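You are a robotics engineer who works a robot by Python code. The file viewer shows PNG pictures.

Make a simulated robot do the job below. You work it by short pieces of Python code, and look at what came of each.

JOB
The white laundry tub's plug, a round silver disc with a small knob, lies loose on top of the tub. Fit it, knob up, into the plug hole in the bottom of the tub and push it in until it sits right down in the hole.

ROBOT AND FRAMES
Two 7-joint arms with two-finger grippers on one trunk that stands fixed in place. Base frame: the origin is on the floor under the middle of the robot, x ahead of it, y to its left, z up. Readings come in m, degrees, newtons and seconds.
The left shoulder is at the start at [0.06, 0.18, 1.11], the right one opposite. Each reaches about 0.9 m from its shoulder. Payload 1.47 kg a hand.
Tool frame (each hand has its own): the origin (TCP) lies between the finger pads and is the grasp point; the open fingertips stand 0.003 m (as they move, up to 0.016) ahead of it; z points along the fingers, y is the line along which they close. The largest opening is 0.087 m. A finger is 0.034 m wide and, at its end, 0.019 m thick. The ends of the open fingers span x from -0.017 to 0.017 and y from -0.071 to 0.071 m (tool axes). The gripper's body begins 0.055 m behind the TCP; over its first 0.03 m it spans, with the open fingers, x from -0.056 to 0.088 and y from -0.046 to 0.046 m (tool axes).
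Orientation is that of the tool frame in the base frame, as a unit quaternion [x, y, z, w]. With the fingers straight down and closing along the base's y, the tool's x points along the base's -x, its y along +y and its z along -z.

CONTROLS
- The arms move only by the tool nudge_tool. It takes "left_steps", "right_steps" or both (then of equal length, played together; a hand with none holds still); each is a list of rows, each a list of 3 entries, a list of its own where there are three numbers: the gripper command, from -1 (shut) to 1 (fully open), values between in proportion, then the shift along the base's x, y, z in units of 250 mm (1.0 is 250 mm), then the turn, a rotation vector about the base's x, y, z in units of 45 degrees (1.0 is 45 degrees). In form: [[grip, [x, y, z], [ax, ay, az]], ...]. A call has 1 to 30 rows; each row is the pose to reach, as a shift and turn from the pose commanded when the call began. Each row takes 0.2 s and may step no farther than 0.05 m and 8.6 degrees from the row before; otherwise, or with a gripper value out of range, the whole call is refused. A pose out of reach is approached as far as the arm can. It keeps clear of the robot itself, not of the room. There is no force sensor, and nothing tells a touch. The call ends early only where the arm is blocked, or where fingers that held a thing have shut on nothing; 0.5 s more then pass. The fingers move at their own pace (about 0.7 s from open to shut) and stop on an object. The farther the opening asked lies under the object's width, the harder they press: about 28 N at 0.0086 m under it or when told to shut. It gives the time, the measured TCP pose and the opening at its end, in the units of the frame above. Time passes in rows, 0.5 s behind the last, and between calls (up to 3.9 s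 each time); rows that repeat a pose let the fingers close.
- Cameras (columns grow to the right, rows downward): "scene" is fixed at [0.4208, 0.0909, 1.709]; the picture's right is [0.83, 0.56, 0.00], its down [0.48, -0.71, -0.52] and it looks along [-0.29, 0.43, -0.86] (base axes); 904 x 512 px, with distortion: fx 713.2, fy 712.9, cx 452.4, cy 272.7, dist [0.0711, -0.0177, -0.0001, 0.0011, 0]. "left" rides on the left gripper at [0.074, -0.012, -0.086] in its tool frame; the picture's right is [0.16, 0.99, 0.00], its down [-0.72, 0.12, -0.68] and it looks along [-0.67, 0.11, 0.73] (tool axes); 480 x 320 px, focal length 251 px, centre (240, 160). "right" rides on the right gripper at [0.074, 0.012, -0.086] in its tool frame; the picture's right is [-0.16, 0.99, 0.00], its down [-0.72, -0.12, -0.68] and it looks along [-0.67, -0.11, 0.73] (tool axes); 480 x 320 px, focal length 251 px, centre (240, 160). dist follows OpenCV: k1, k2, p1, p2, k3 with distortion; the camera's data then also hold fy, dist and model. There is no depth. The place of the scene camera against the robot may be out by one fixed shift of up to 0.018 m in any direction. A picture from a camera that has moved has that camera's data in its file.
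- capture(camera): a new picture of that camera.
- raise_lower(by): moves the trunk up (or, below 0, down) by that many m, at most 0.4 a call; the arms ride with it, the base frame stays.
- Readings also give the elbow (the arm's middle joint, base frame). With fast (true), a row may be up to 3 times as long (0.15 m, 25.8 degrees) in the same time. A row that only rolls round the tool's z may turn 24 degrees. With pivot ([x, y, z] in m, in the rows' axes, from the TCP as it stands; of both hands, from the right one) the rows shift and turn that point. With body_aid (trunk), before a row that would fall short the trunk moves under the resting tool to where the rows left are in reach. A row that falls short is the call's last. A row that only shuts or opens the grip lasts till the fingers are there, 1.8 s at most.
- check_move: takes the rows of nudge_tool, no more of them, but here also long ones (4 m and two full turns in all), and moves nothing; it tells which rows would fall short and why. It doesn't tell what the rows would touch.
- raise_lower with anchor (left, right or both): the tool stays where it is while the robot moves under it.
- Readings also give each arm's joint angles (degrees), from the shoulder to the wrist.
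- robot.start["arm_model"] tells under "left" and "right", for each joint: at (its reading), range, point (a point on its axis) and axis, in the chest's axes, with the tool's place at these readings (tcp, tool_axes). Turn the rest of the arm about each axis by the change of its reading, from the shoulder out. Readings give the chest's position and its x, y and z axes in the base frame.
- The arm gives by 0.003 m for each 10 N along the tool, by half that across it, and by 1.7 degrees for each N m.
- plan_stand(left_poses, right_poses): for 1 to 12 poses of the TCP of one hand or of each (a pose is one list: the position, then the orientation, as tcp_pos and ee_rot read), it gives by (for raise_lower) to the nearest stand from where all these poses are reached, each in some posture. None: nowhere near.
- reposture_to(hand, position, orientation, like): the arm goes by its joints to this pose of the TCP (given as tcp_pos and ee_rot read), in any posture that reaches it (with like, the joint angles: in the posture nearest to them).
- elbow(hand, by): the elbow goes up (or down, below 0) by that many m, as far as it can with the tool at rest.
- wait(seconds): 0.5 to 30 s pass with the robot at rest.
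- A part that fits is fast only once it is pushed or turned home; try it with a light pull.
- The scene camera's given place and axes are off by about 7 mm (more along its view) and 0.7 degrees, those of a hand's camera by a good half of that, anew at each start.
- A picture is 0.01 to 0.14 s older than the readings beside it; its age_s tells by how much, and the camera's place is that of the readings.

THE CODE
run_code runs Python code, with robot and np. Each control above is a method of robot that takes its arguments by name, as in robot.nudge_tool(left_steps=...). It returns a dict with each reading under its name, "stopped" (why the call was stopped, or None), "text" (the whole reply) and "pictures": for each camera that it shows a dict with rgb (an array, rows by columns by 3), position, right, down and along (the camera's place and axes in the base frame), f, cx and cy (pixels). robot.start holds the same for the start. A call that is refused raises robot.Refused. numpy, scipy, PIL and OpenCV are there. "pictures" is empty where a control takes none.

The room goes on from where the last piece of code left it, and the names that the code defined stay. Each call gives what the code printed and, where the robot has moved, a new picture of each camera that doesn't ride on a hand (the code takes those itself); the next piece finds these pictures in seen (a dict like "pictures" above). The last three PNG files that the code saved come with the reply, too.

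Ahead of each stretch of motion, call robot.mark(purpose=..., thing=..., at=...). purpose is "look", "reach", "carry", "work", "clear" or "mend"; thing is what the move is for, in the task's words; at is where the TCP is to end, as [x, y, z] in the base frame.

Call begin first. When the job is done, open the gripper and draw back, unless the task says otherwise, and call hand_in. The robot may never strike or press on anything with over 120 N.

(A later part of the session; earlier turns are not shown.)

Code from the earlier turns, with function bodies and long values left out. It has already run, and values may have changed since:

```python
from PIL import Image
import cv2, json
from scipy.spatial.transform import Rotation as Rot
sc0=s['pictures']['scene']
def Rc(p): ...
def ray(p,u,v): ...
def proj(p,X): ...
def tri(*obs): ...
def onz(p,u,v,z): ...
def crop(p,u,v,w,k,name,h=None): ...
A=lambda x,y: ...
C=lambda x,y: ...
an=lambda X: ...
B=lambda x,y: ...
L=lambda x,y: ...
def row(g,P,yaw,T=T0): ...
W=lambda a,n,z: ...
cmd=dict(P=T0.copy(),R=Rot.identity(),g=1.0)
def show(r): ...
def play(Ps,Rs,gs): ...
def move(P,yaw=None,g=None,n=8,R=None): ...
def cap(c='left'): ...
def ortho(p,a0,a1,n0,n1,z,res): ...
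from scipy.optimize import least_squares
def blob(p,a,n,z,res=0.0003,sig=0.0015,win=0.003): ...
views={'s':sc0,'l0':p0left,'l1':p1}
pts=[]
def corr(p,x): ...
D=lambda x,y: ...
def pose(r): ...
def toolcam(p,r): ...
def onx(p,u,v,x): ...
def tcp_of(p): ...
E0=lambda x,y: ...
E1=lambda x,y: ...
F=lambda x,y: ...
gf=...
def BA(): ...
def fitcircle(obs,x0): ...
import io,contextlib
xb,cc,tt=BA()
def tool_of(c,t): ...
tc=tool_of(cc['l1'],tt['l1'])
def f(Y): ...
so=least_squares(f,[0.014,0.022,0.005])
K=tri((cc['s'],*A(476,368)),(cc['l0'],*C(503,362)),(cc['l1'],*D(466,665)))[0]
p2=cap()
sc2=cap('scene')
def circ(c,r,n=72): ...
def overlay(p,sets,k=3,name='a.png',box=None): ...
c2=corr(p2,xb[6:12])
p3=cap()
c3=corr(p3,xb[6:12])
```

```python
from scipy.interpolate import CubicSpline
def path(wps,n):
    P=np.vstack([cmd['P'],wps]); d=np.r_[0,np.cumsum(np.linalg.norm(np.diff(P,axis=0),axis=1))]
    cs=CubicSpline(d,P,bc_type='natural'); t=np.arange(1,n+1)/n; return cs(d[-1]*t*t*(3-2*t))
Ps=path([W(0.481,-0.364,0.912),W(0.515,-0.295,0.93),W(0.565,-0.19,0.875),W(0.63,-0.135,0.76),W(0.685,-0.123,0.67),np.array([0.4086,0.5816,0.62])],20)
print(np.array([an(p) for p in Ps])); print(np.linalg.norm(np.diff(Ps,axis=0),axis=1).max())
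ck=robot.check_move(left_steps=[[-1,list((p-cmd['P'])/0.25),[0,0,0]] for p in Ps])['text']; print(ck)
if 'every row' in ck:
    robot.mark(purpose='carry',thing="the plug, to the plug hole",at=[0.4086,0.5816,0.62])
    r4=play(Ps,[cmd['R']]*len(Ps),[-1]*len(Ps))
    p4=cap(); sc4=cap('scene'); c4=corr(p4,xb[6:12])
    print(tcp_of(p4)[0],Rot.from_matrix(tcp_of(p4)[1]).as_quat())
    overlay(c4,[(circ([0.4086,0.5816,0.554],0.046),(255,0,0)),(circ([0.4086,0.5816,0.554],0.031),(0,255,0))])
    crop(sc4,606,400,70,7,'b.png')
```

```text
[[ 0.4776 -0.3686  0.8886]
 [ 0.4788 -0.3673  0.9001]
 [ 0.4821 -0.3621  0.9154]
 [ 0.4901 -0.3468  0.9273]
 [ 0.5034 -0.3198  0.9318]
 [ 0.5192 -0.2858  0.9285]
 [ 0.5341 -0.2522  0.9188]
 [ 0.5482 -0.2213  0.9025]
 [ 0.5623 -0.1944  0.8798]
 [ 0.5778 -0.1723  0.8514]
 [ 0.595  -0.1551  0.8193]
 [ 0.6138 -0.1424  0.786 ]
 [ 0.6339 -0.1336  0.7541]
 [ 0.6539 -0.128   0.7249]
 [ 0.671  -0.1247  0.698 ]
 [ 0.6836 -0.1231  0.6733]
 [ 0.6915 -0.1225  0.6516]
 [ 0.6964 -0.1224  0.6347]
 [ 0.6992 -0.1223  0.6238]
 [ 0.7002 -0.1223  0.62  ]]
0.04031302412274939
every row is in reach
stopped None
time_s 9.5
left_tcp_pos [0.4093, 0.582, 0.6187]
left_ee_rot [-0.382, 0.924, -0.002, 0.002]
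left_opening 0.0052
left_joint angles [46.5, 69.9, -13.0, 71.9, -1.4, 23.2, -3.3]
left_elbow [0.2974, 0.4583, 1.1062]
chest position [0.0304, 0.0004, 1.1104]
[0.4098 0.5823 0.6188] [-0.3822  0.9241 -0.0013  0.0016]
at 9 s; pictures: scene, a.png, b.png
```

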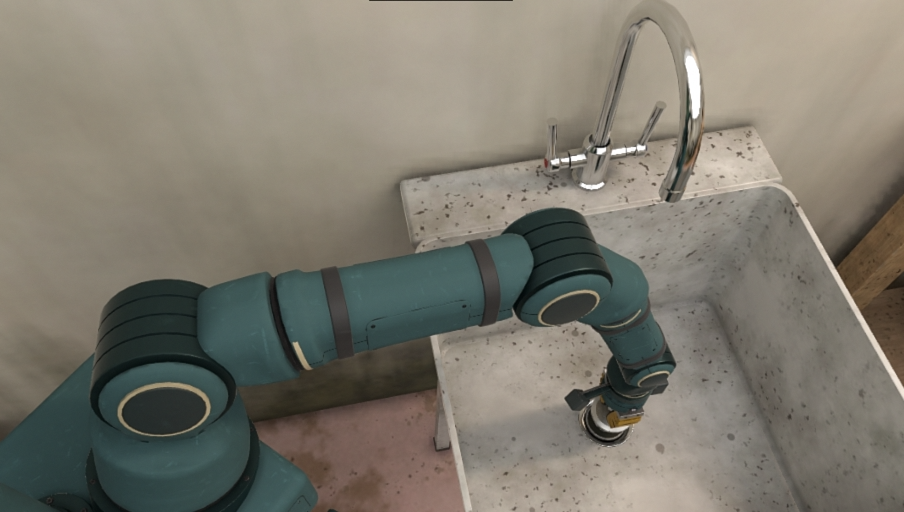

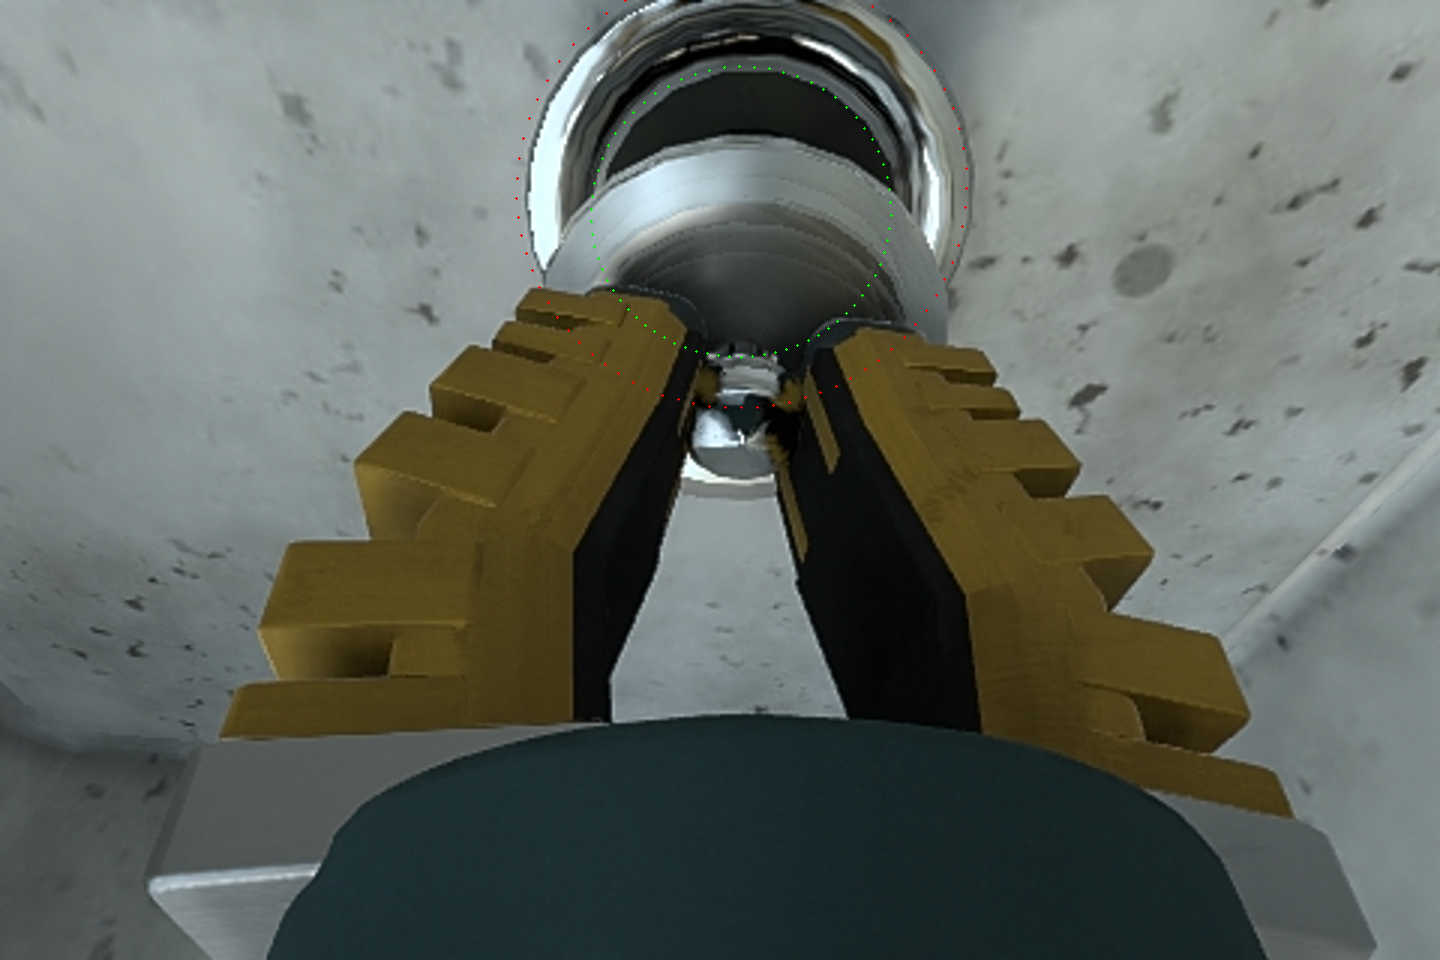

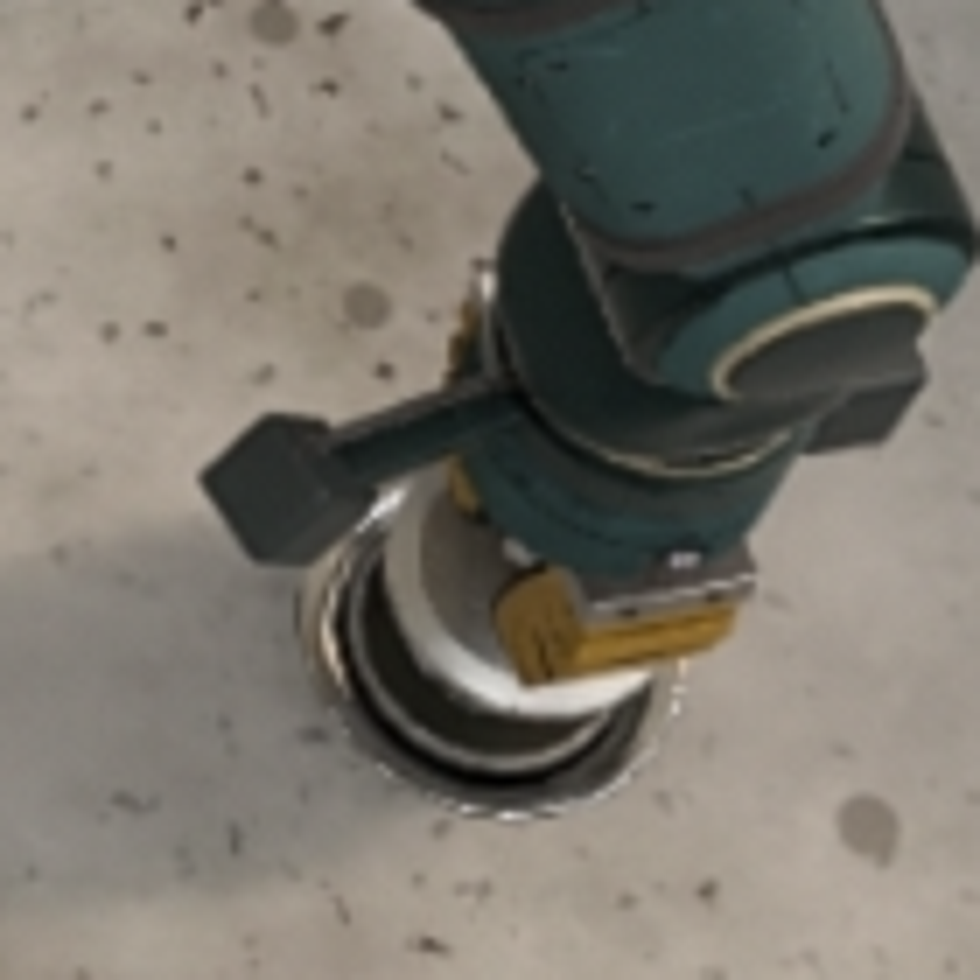

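```python
ims=[ortho(p,0.6,0.85,-0.29,0.0,0.553,0.0004) for p in (cc['s'],c4)]
Image.fromarray(np.hstack(ims)).save('a.png')
Image.fromarray(p4['rgb']).crop((160,0,340,120)).resize((1620,1080),Image.BICUBIC).save('b.png')
im=np.hstack([np.array(crop(p2,99,106,32,14,'c.png')),np.array(crop(sc0,606,420,32,14,'c.png'))]);Image.fromarray(im).save('c.png')
```

```text
at 9 s; pictures: a.png, b.png, c.png
```

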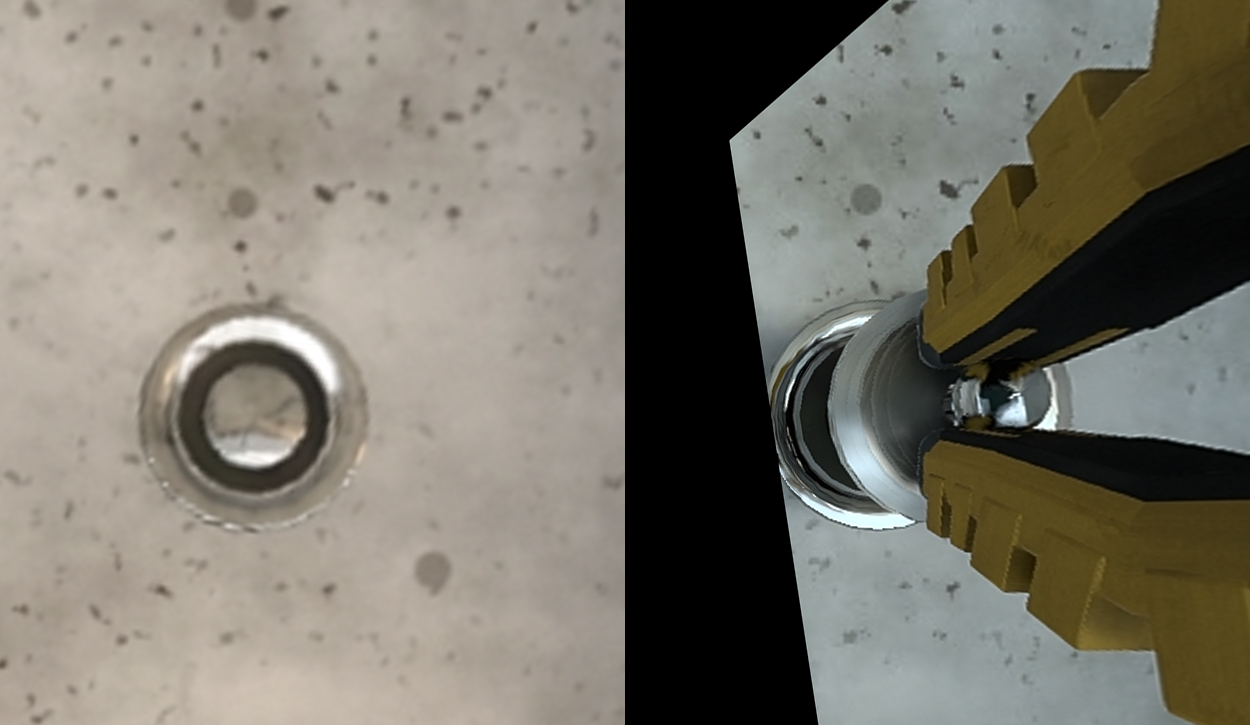

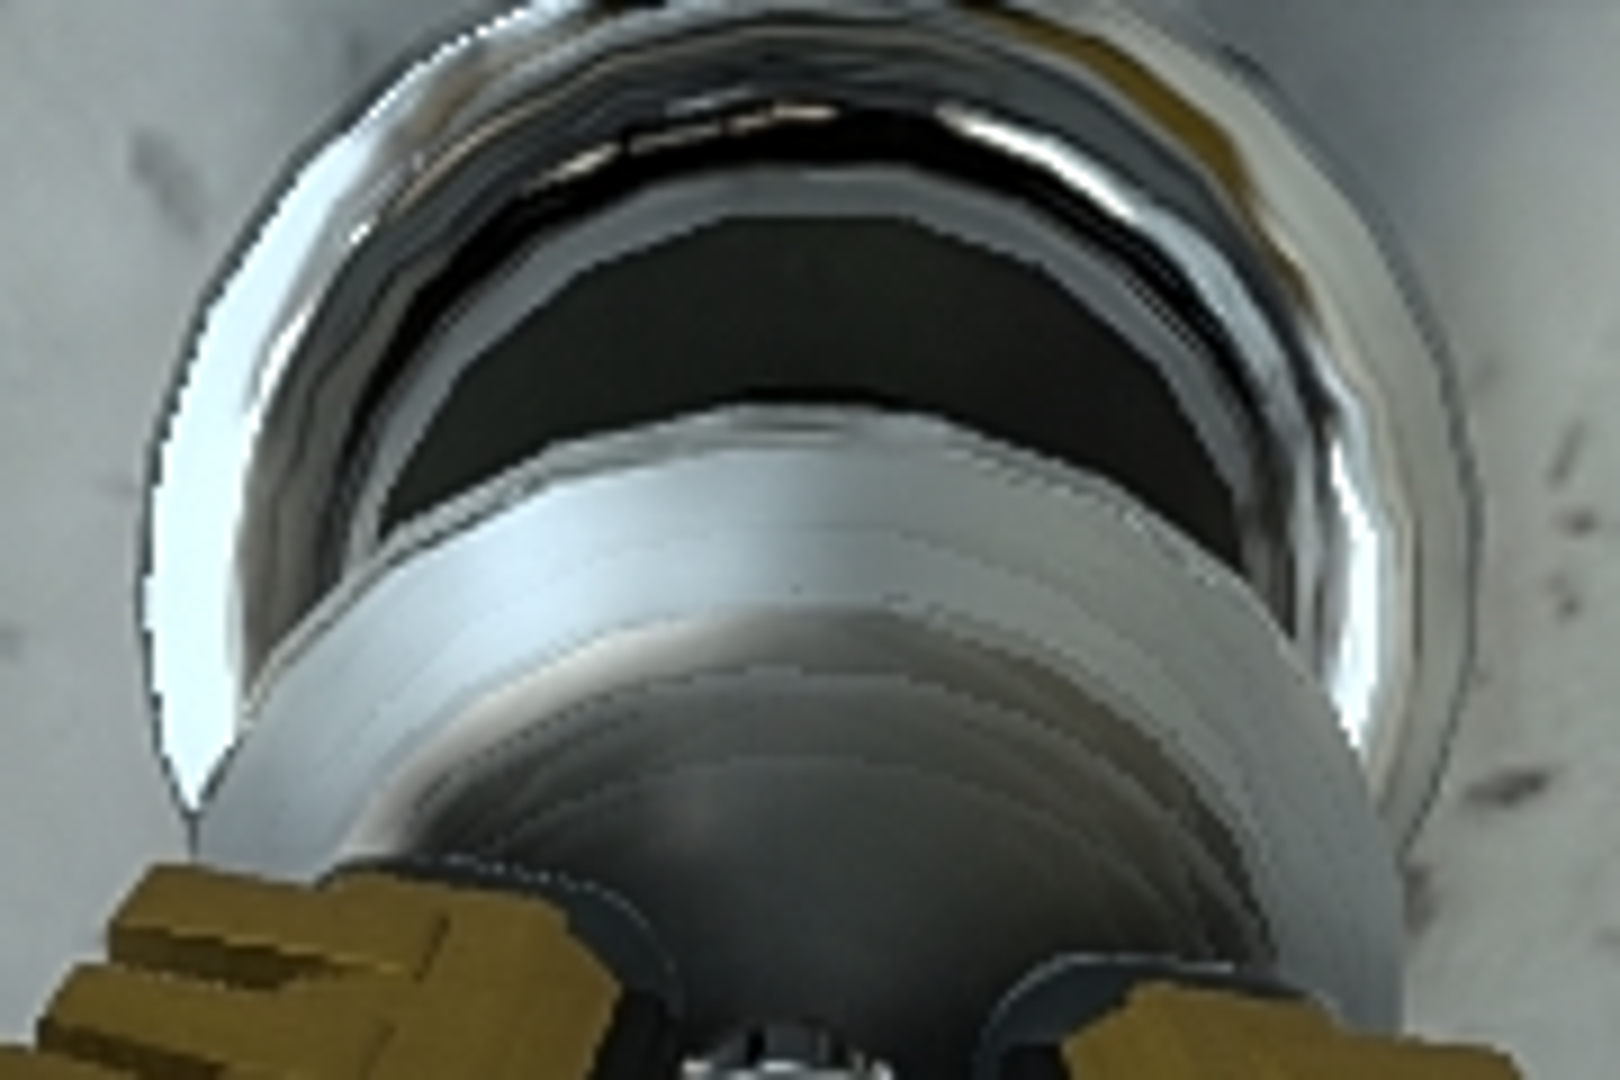

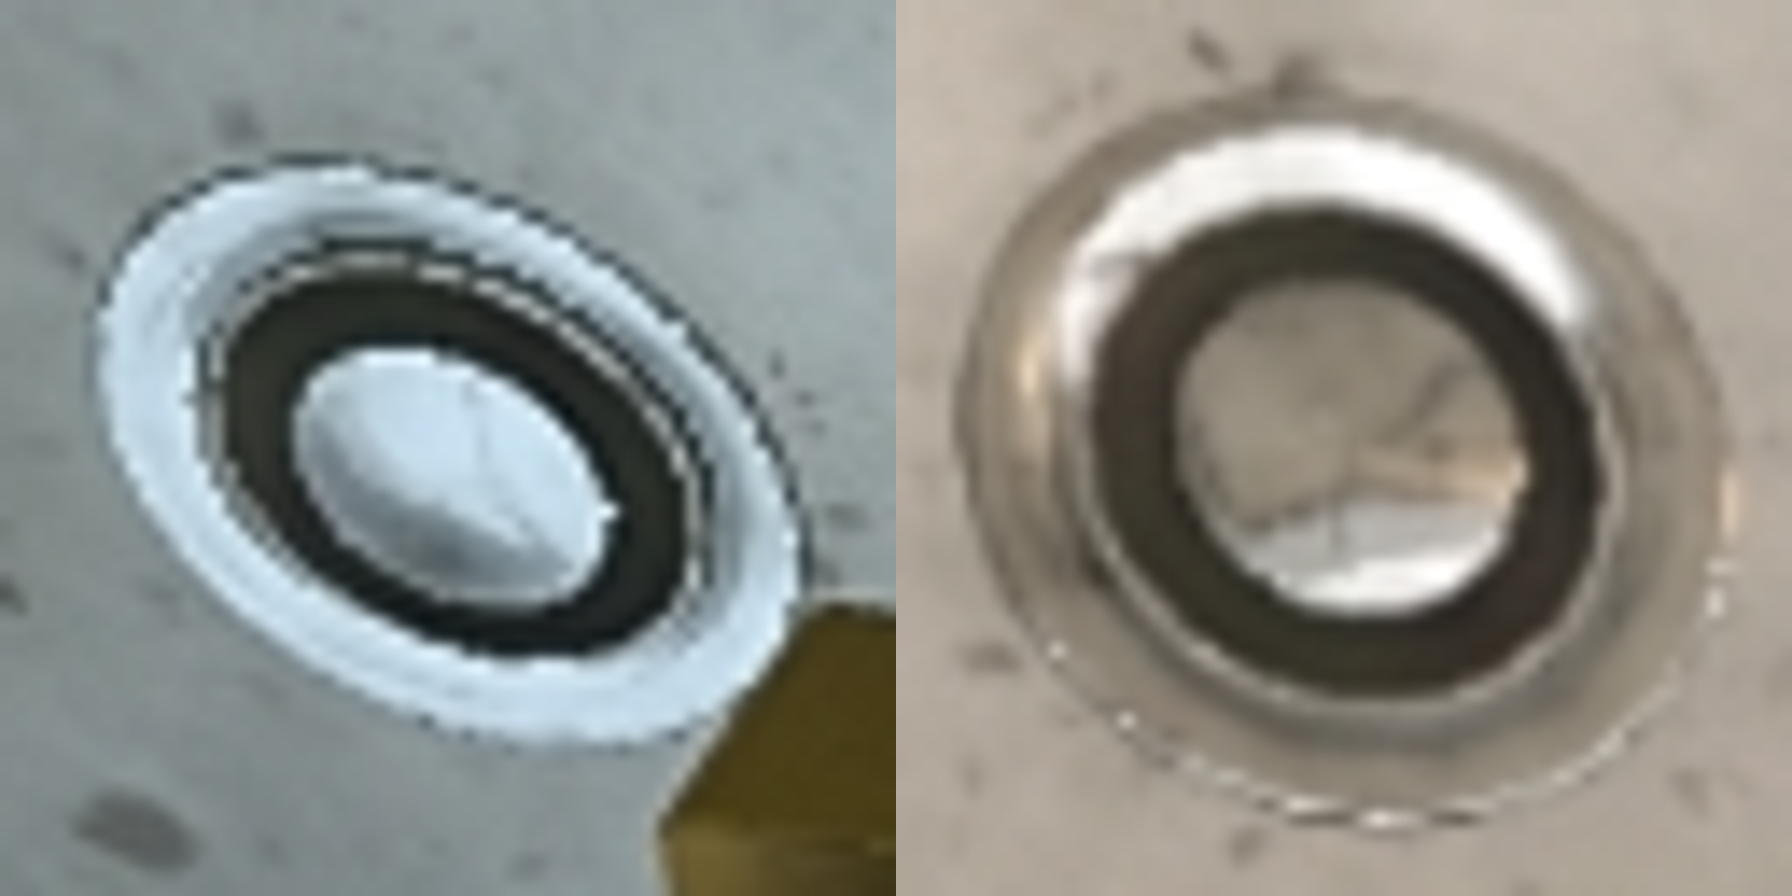

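```python
views['l4']=p4; views['l2']=p2
for a_,b_ in [((242,203),(866,199)),((240,247),(863,243)),((324,193),(948,189)),((197,105),(821,101)),((133,139),(756,134)),((261,54),(884,49)),((167,236),(790,232)),((162,591),(787+73*0,0)),((226,638),(851,637)),((373,35),(997,30)),((373,63),(998,57)),((280,587),(906,586)),((328,589),(954,588)),((405,106),(1030,101))]:
    if b_[1]==0: continue
    o={'s':blob(cc['s'],0.6+a_[0]*0.0004,-0.29+a_[1]*0.0004,0.553,sig=0.0035 if a_==(242,203) else 0.002,win=0.002),'l4':blob(c4,0.6+(b_[0]-625)*0.0004,-0.29+b_[1]*0.0004,0.553,sig=0.0035 if a_==(242,203) else 0.002,win=0.002)}
    pts.append(('floor',o))
# view l2: seed from the fitted points
Xold=xb[14+12+3*len(gf):].reshape(-1,3)
for i in [1,2,3,4,5,11,12,13,19,22]:
    a_=an(Xold[i]); pts[i][1]['l2']=blob(c2,a_[0],a_[1],a_[2],sig=0.0015 if i<19 else 0.003,win=0.003)
pts[0][1]['l2']=blob(c2,*an(Xold[0]),sig=0.0015,win=0.003)
for i,(t_,o) in enumerate(pts):
    if 'l2' in o:
        print(i,o['l2']*3)
        if o['l2'][1]*3>700: del o['l2']
with contextlib.redirect_stdout(io.StringIO()) as so_: xb,cc,tt=BA()
print('\n'.join(so_.getvalue().split('\n')[-5:]))
G=lambda x,y:(160+x/9,y/9); H2=lambda x,y:(67+x/14,74+y/14); HS=lambda x,y:(574+(x-896)/14,388+y/14)
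o4=[(cc['l4'],G(*q)) for q in [(185,815),(145,660),(143,500),(200,320),(300,165),(430,50),(1240,55),(1350,175),(1440,340),(1480,510),(1465,700),(1410,850)]]
o2=[(cc['l2'],H2(*q)) for q in [(92,340),(150,215),(320,155),(480,185),(680,315),(805,520),(680,735),(560,748),(300,665),(140,505)]]
os_=[(cc['s'],HS(*q)) for q in [(953,420),(1030,215),(1200,105),(1450,110),(1640,250),(1735,490),(1670,700),(1380,825),(1125,722),(1000,590)]]
fl=fitcircle(o4+o2+os_,[0.409,0.582,0.554,0.046]); print('flange',fl)
d4=[(cc['l4'],G(*q)) for q in [(385,520),(455,380),(575,275),(735,215),(900,215),(1045,270),(1160,370),(1230,510)]]
d2=[(cc['l2'],H2(*q)) for q in [(222,400),(270,305),(380,272),(500,308),(620,395),(685,520)]]
ds=[(cc['s'],HS(*q)) for q in [(1090,430),(1150,270),(1320,202),(1500,270),(1605,470),(1540,635),(1370,700),(1170,610)]]
print('dark',fitcircle(d4+d2+ds,[0.409,0.582,0.554,0.031]))
i2=[(cc['l2'],H2(*q)) for q in [(292,430),(400,347),(540,400),(612,520),(520,606),(360,545)]]
is_=[(cc['s'],HS(*q)) for q in [(1176,430),(1220,315),(1330,278),(1470,335),(1528,470),(1480,580),(1370,615),(1230,555)]]
print('centre',fitcircle(i2+is_,[0.409,0.582,0.554,0.02]))
print('tcp',tt['l4'][0])
rim=[(cc['l1'],D(*q)) for q in [(470,66),(230,140),(90,295),(52,460),(100,670),(250,820),(470,878),(700,810),(850,650),(897,470),(850,275),(690,115)]]+[(cc['l0'],C(*q)) for q in [(141,280),(200,500),(330,625),(480,660),(640,620),(790,470),(838,280),(190,90)]]+[(cc['s'],A(*q)) for q in [(203,490),(260,620),(480,712),(700,625),(752,480),(680,325),(480,262),(280,330)]]
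pr=fitcircle(rim,[0.075,0.6,0.86,0.034]);print('rim on ledge',pr)
S4=lambda x,y:(536+x/7,330+y/7)
ho=[(cc['l4'],G(*q)) for q in [(195,850),(250,715),(400,565),(600,470),(800,445),(1000,460),(1200,555),(1330,700),(1400,880),(1405,1000)]]+[(cc['l4'],(735/3,499/3))]+[(cc['s'],S4(*q)) for q in [(384,570),(400,505),(410,650),(470,700),(550,718),(620,700)]]
print('held',fitcircle(ho,[0.409,0.582,0.6,0.0337]))
so=least_squares(lambda x:[(np.linalg.norm(onz(p,*uv,x[2])[:2]-x[:2])-pr[0][3])*1000 for p,uv in ho[:11]],[0.409,0.582,0.6],x_scale=0.001);print('held, known r',so.x,so.fun)
```

```text
0 [799.7248 573.1681]
1 [632.3002 562.2196]
2 [671.9271 632.3813]
3 [742.2463 670.493 ]
4 [731.1826 718.8563]
5 [689.2263 703.1858]
11 [974.8966 189.8296]
12 [1043.4046  380.2619]
13 [1161.5931  173.983 ]
19 [230.7996 400.4969]
22 [222.5472  45.9043]
rms 0.7573324082461202 max 5.763072290948474
scene [ 0.0014 -0.0067  0.007 ] [-0.0118  0.2201 -0.124 ] [0.0022 0.0038 0.0036]
hand [-0.002   0.0041  0.0032] tool [-0.0054 -0.0011 -0.0005] [ 0.2631 -0.498   0.1936] [0.0003 0.0023 0.0024] [0.0835 0.0941 0.1031]
z [0.8654 0.5544] [0.0034 0.0034]

flange (array([0.4075, 0.5829, 0.5546, 0.0456]), 0.28)
dark (array([0.4072, 0.5822, 0.5558, 0.0304]), 0.3)
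centre (array([0.4077, 0.5832, 0.5558, 0.0207]), 0.17)
tcp [0.4099 0.5822 0.6188]
rim on ledge (array([0.077 , 0.5988, 0.8693, 0.0335]), 0.4)
held (array([0.4102, 0.5835, 0.5967, 0.0341]), 0.49)
held, known r [0.4095 0.5825 0.5986] [ 0.0024  0.243  -0.0382 -0.185  -0.3879  0.1832  0.3007  0.0229 -0.0584
 -0.0577 -0.0364]
at 9 s; pictures: none, as the robot has not moved
```

```python
Hc=np.array([0.4075,0.5828,0.5546])
robot.mark(purpose='carry',thing="the plug, into the plug hole",at=[0.4078,0.5825,0.584])
r5=move([0.4067,0.5819,0.585],n=6)
def look(tag):
    p=cap(); sc=cap('scene'); c=corr(p,xb[6:12])
    print('tcp',tcp_of(p)[0],Rot.from_matrix(tcp_of(p)[1]).as_quat(),'cmd',cmd['P'])
    overlay(c,[(circ(Hc,0.0456),(255,0,0))])
    Image.fromarray(p['rgb']).crop((150,10,350,180)).resize((1400,1190),Image.BICUBIC).save('b.png')
    crop(sc,606,410,50,9,'c.png')
    globals().update({'p'+tag:p,'sc'+tag:sc,'c'+tag:c})
look('5')
```

```text
stopped None
time_s 10.9
left_tcp_pos [0.4078, 0.582, 0.5867]
left_ee_rot [-0.382, 0.924, -0.002, 0.002]
left_opening 0.0052
left_joint angles [47.9, 74.7, -12.6, 67.0, -1.3, 23.0, -3.6]
left_elbow [0.2966, 0.4578, 1.0719]
chest position [0.0304, 0.0005, 1.1104]
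tcp [0.4066 0.5808 0.5869] [-0.3821  0.9241 -0.      0.0016] cmd [0.4067 0.5819 0.585 ]
at 11 s; pictures: scene, a.png, b.png, c.png
```

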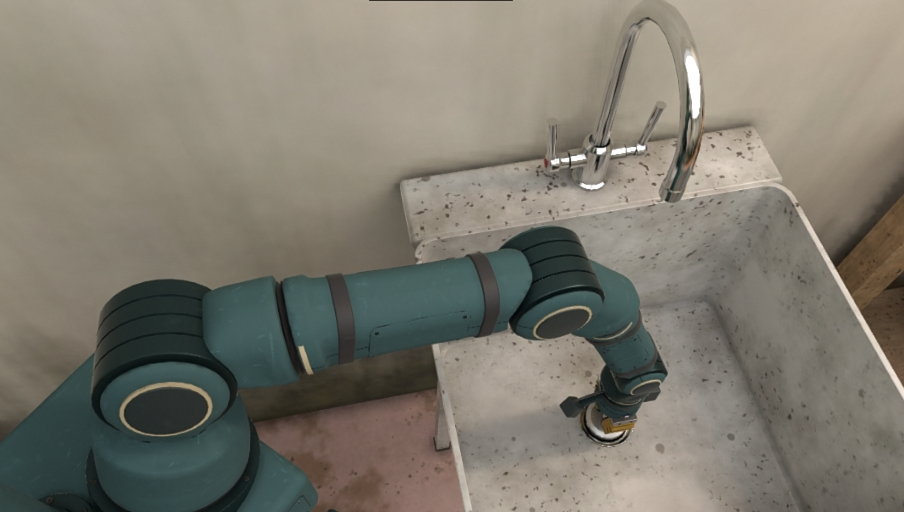

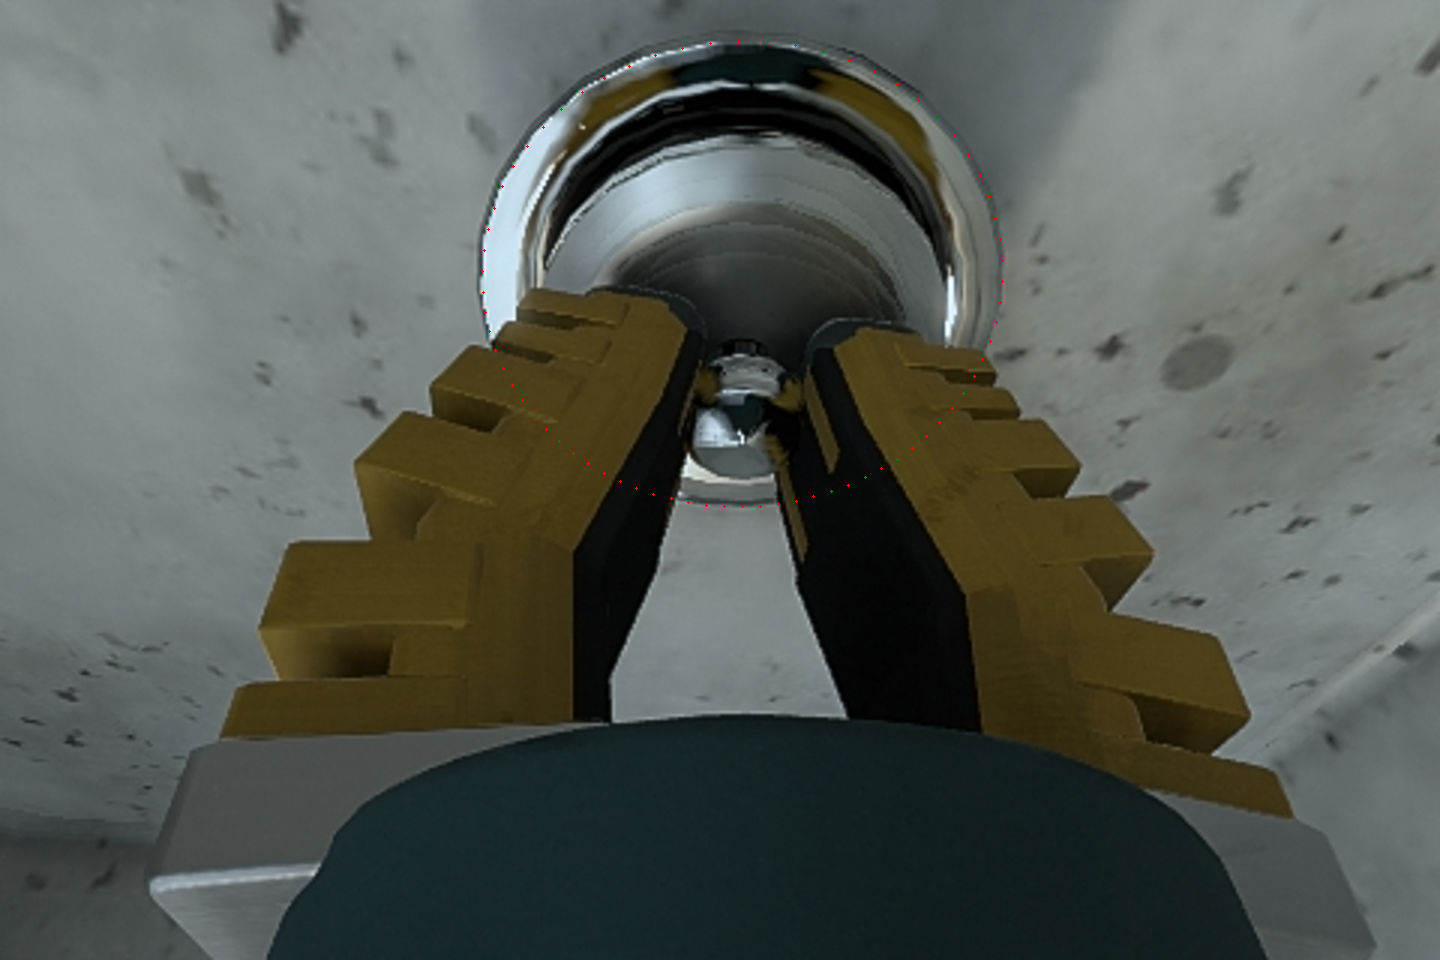

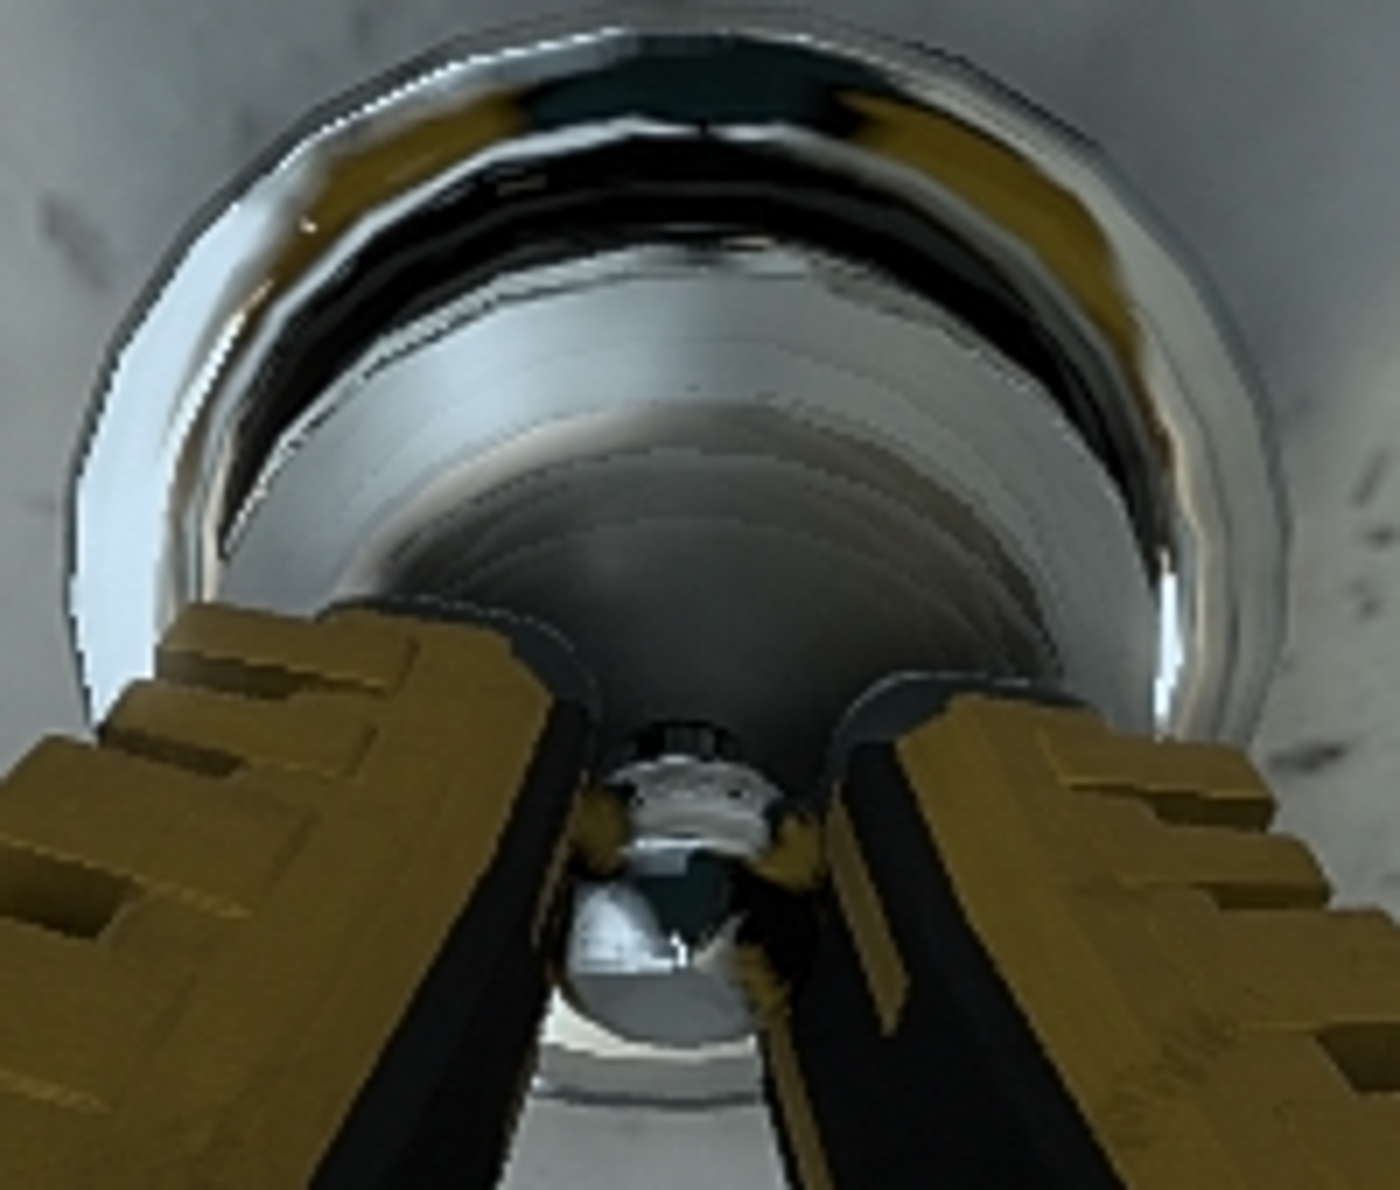

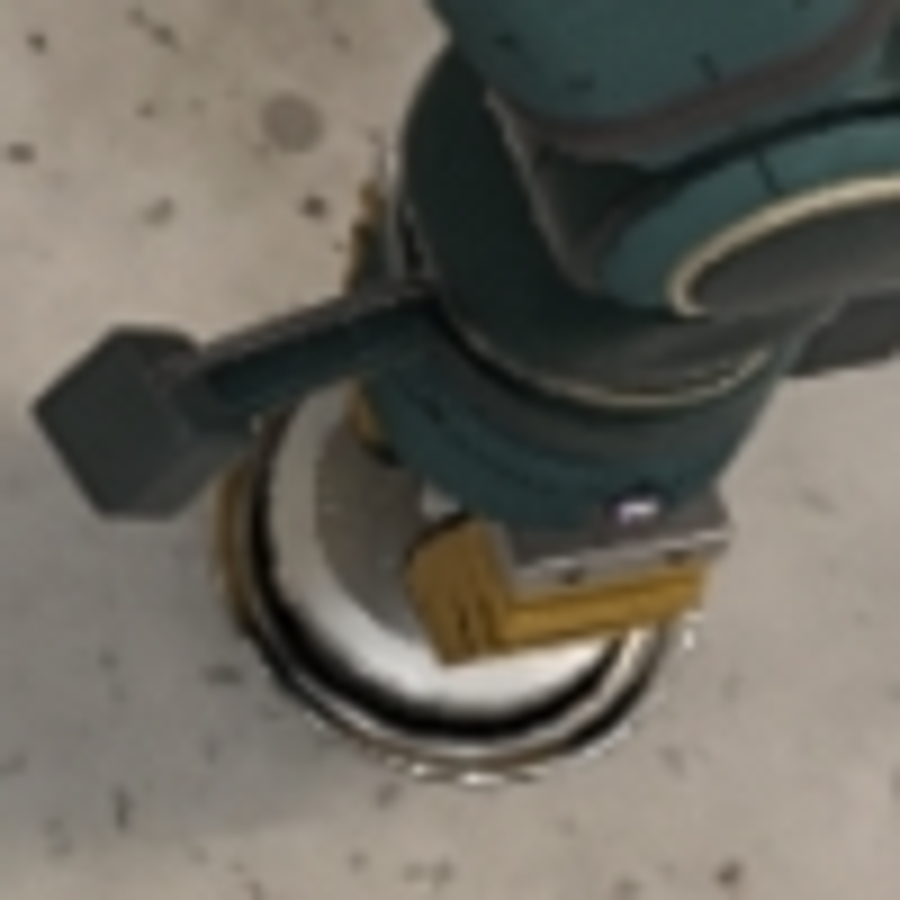

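```python
J=lambda x,y:(150+x/7,10+y/7)
def fitr(c,uvs,r,z0):
    so=least_squares(lambda x:[(np.linalg.norm(onz(c,*uv,x[2])[:2]-x[:2])-r)*1000 for uv in uvs],[0.408,0.582,z0],x_scale=0.001); return so.x,round(float(so.fun.std()),2)
fu=[J(*q) for q in [(88,725),(66,600),(66,480),(110,350),(185,230),(310,115),(470,45),(700,15),(920,52),(1080,145),(1200,265),(1268,400),(1293,530),(1280,670),(650,1104)]]
pu=[uv for _,uv in ho[:11]]
f5=fitr(c5,fu,0.0456,0.555); q5=fitr(c5,pu,0.0335,0.567); print(f5,q5,an(f5[0]-q5[0]))
# camera place from floor speckles
Xall=xb[14+6*4+3*len(gf):].reshape(-1,3)
def place(c,ref=None):
    out=[]
    for i,(t_,o) in enumerate(pts):
        if 'l4' in o:
            X=onz(cc['l4'],*o['l4'],Xall[i,2]); uv0=proj(c,X)[0]
            if not(5<uv0[0]<470 and 5<uv0[1]<300): continue
            if c['rgb'][int(uv0[1])-6:int(uv0[1])+7,int(uv0[0])-6:int(uv0[0])+7,2].min()<25: continue
            uv=blob(c,*an(X),sig=0.0035 if abs(o['l4'][0]-381)<4 and abs(o['l4'][1]-90)<4 else 0.002,win=0.002); out.append((X,uv))
    def f(d):
        q=dict(c);q['position']=c['position']+d
        return np.ravel([proj(q,X)[0]-uv for X,uv in out])
    so=least_squares(f,[0,0,0],x_scale=0.001,loss='soft_l1',f_scale=0.5); return so.x,len(out),so.fun
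d=place(c5); print(d,tcp_of(p5)[0]+d[0])
```

```text
(array([0.4072, 0.5816, 0.5552]), 0.29) (array([0.4061, 0.5811, 0.5669]), 0.18) [ 0.0012  0.0005 -0.0117]
(array([ 0.0004,  0.001 , -0.0005]), 10, array([-0.0358, -0.1779,  0.0955, -0.1033, -1.009 ,  0.4388,  0.1994,
       -0.3952, -0.3705,  0.257 , -0.1244, -0.3531, -0.1026, -0.259 ,
       -0.065 ,  0.2233,  1.0206,  1.0621,  0.5266, -0.226 ])) [0.407  0.5818 0.5864]
at 11 s; pictures: none, as the robot has not moved
```

```python
robot.mark(purpose='work',thing="push the plug into the plug hole",at=[0.4078,0.5823,0.579])
zs=[0.584,0.5815,0.5785,0.5755,0.5725,0.570,0.569]
r6=play([[0.4076,0.5823,z] for z in zs],[cmd['R']]*len(zs),[-1]*len(zs))
look('6'); d=place(c6); print(d,tcp_of(p6)[0]+d[0])
```

```text
stopped None
time_s 12.6
left_tcp_pos [0.4093, 0.5831, 0.5766]
left_ee_rot [-0.379, 0.925, -0.001, 0.004]
left_opening 0.0115
left_joint angles [48.4, 76.7, -12.4, 64.2, -1.3, 23.7, -3.8]
left_elbow [0.2941, 0.4555, 1.0612]
chest position [0.0295, -0.0012, 1.1107]
tcp [0.4075 0.5821 0.5766] [-0.3807  0.9247 -0.0014  0.0026] cmd [0.4076 0.5823 0.569 ]
(array([0.0011, 0.0007, 0.0005]), 10, array([-0.1837,  0.0608,  0.0163, -0.1097, -0.4977,  0.318 , -0.0757,
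       -0.2666,  0.1695,  0.2215,  0.3498, -0.1697,  0.1339, -0.0123,
        0.3897,  0.3319, -4.1108, -5.5078,  0.2967,  0.2681])) [0.4086 0.5828 0.5771]
at 13 s; pictures: scene, a.png, b.png, c.png
```

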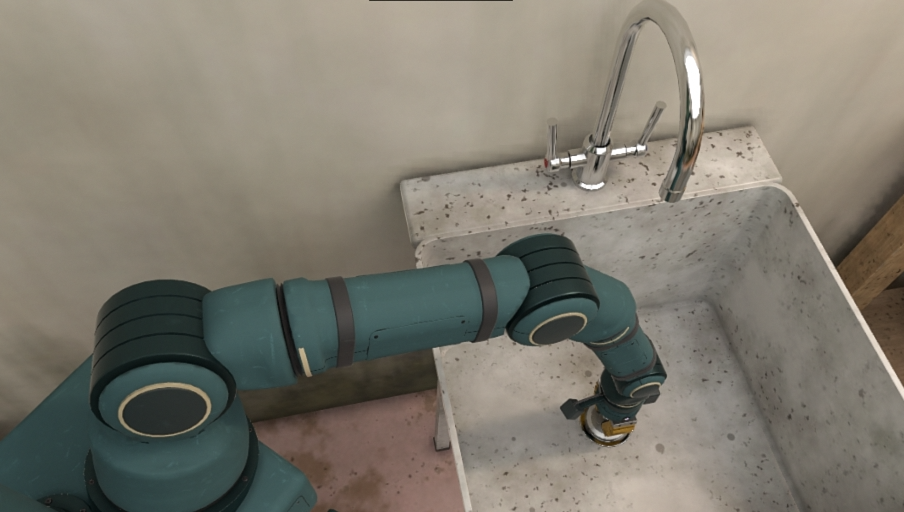

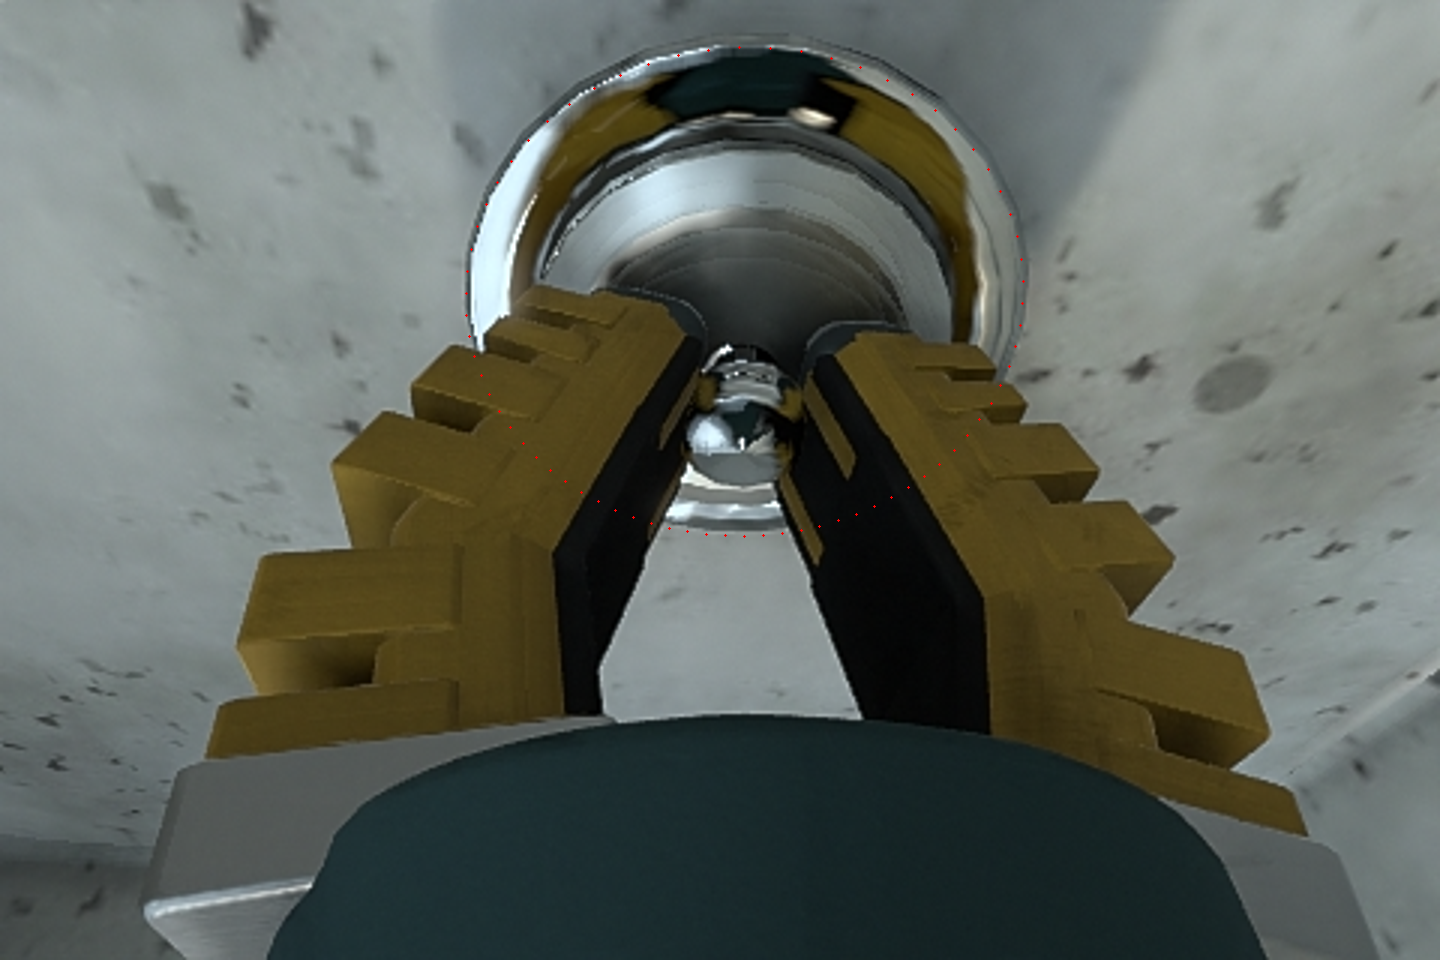

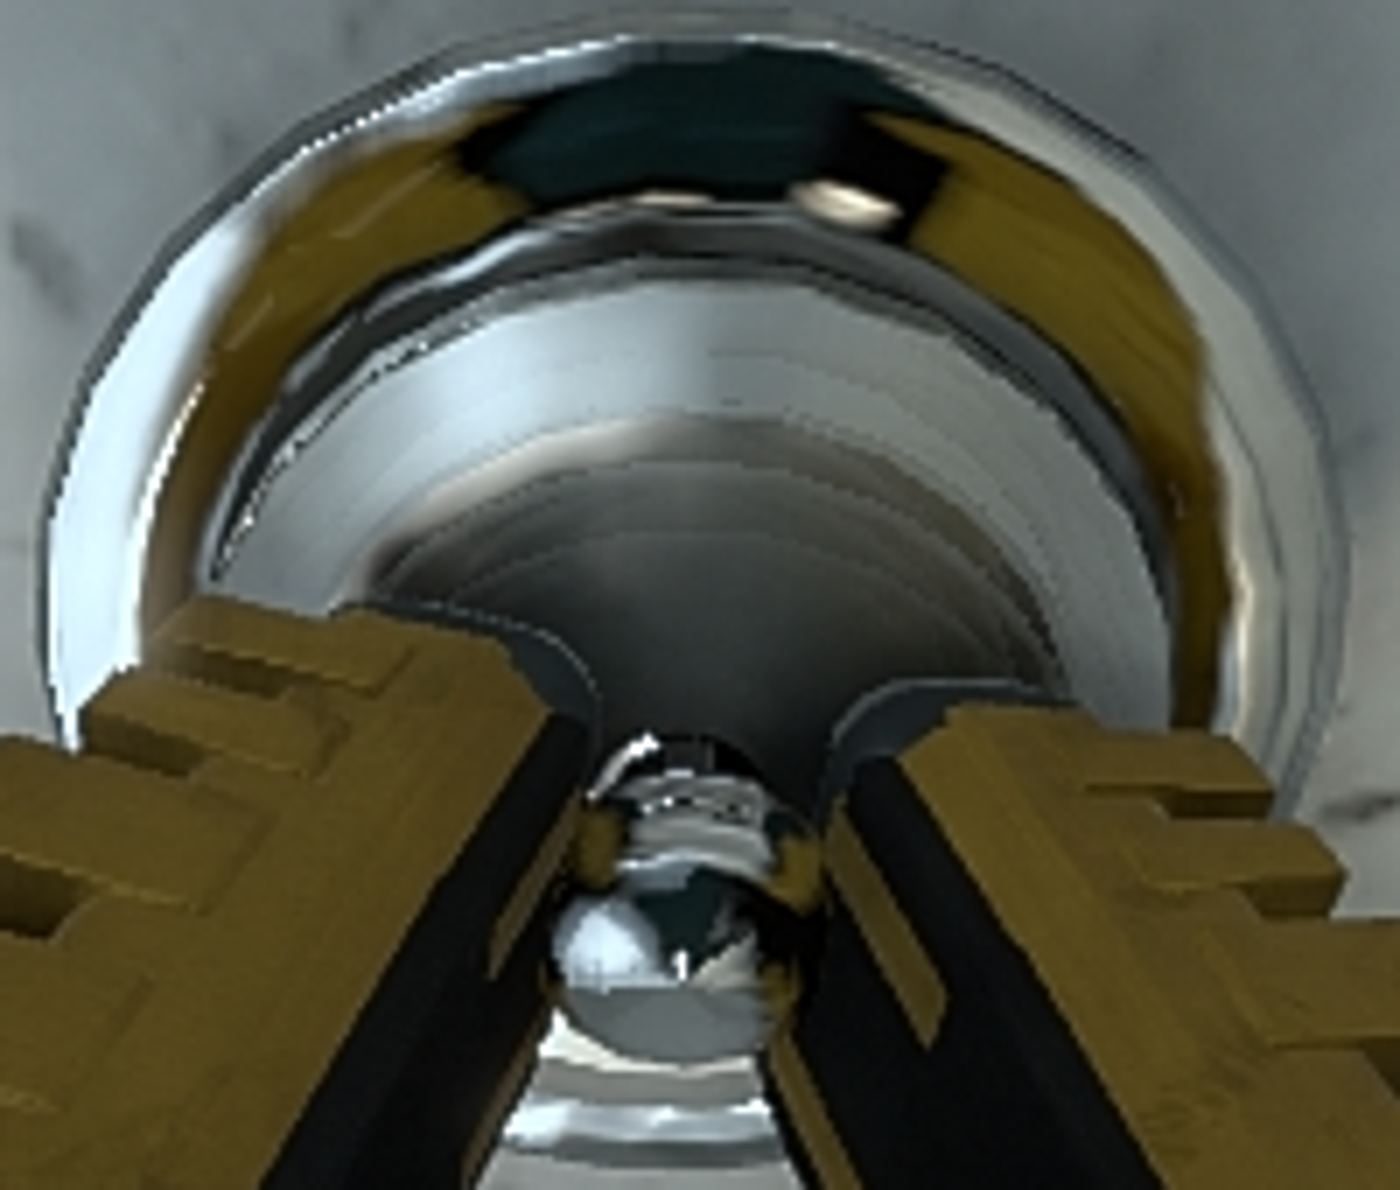

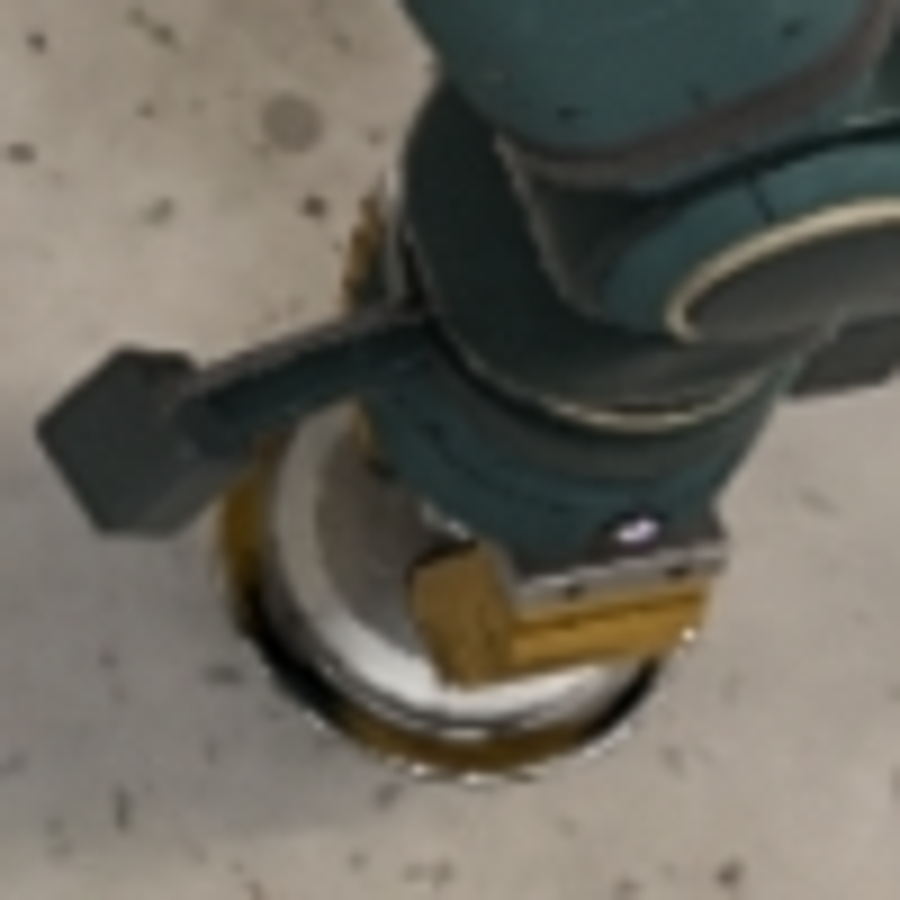

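```python
fu6=[J(*q) for q in [(57,735),(42,620),(42,490),(82,375),(160,235),(290,115),(460,42),(720,5),(950,50),(1130,145),(1260,290),(1325,430),(1350,560),(1340,690),(1292,815),(640,1168)]]
pu6=[J(*q) for q in [(215,582),(275,485),(390,378),(540,305),(700,278),(850,292),(1000,365),(1110,480),(1168,610),(1170,720),(650,1101)]]
f6=fitr(c6,fu6,0.0456,0.555); q6=fitr(c6,pu6,0.0335,0.56); print(f6,q6,an(f6[0]-q6[0]))
```

```text
(array([0.4062, 0.5814, 0.5547]), 0.28) (array([0.4068, 0.5823, 0.5578]), 0.29) [-0.0011  0.0002 -0.0031]
at 13 s; pictures: none, as the robot has not moved
```

```python
robot.mark(purpose='work',thing="try the plug with a light pull",at=[0.4078,0.5823,0.581])
zs=[0.572,0.576,0.579,0.5805]
r7=play([[0.4076,0.5823,z] for z in zs],[cmd['R']]*len(zs),[-1]*len(zs))
look('7'); d=place(c7); print(d,tcp_of(p7)[0]+d[0])
```

```text
stopped None
time_s 13.8
left_tcp_pos [0.4068, 0.5842, 0.5827]
left_ee_rot [-0.382, 0.924, -0.001, 0.001]
left_opening 0.0055
left_joint angles [48.2, 75.5, -12.5, 65.9, -1.3, 23.4, -3.7]
left_elbow [0.297, 0.4561, 1.0657]
chest position [0.029, -0.0004, 1.1105]
tcp [0.4071 0.5833 0.5826] [-0.382   0.9242 -0.0002  0.0016] cmd [0.4076 0.5823 0.5805]
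(array([-0.0002, -0.0002, -0.0005]), 10, array([-0.0115, -0.1394,  0.0445, -0.2138, -0.9663,  0.2949,  0.1984,
       -0.346 , -0.2172,  0.2636, -0.0858, -0.3644,  0.0371, -0.2684,
       -0.1481,  0.1395,  1.1264,  0.9487,  0.1648,  0.0401])) [0.4068 0.5831 0.5821]
at 14 s; pictures: scene, a.png, b.png, c.png
```

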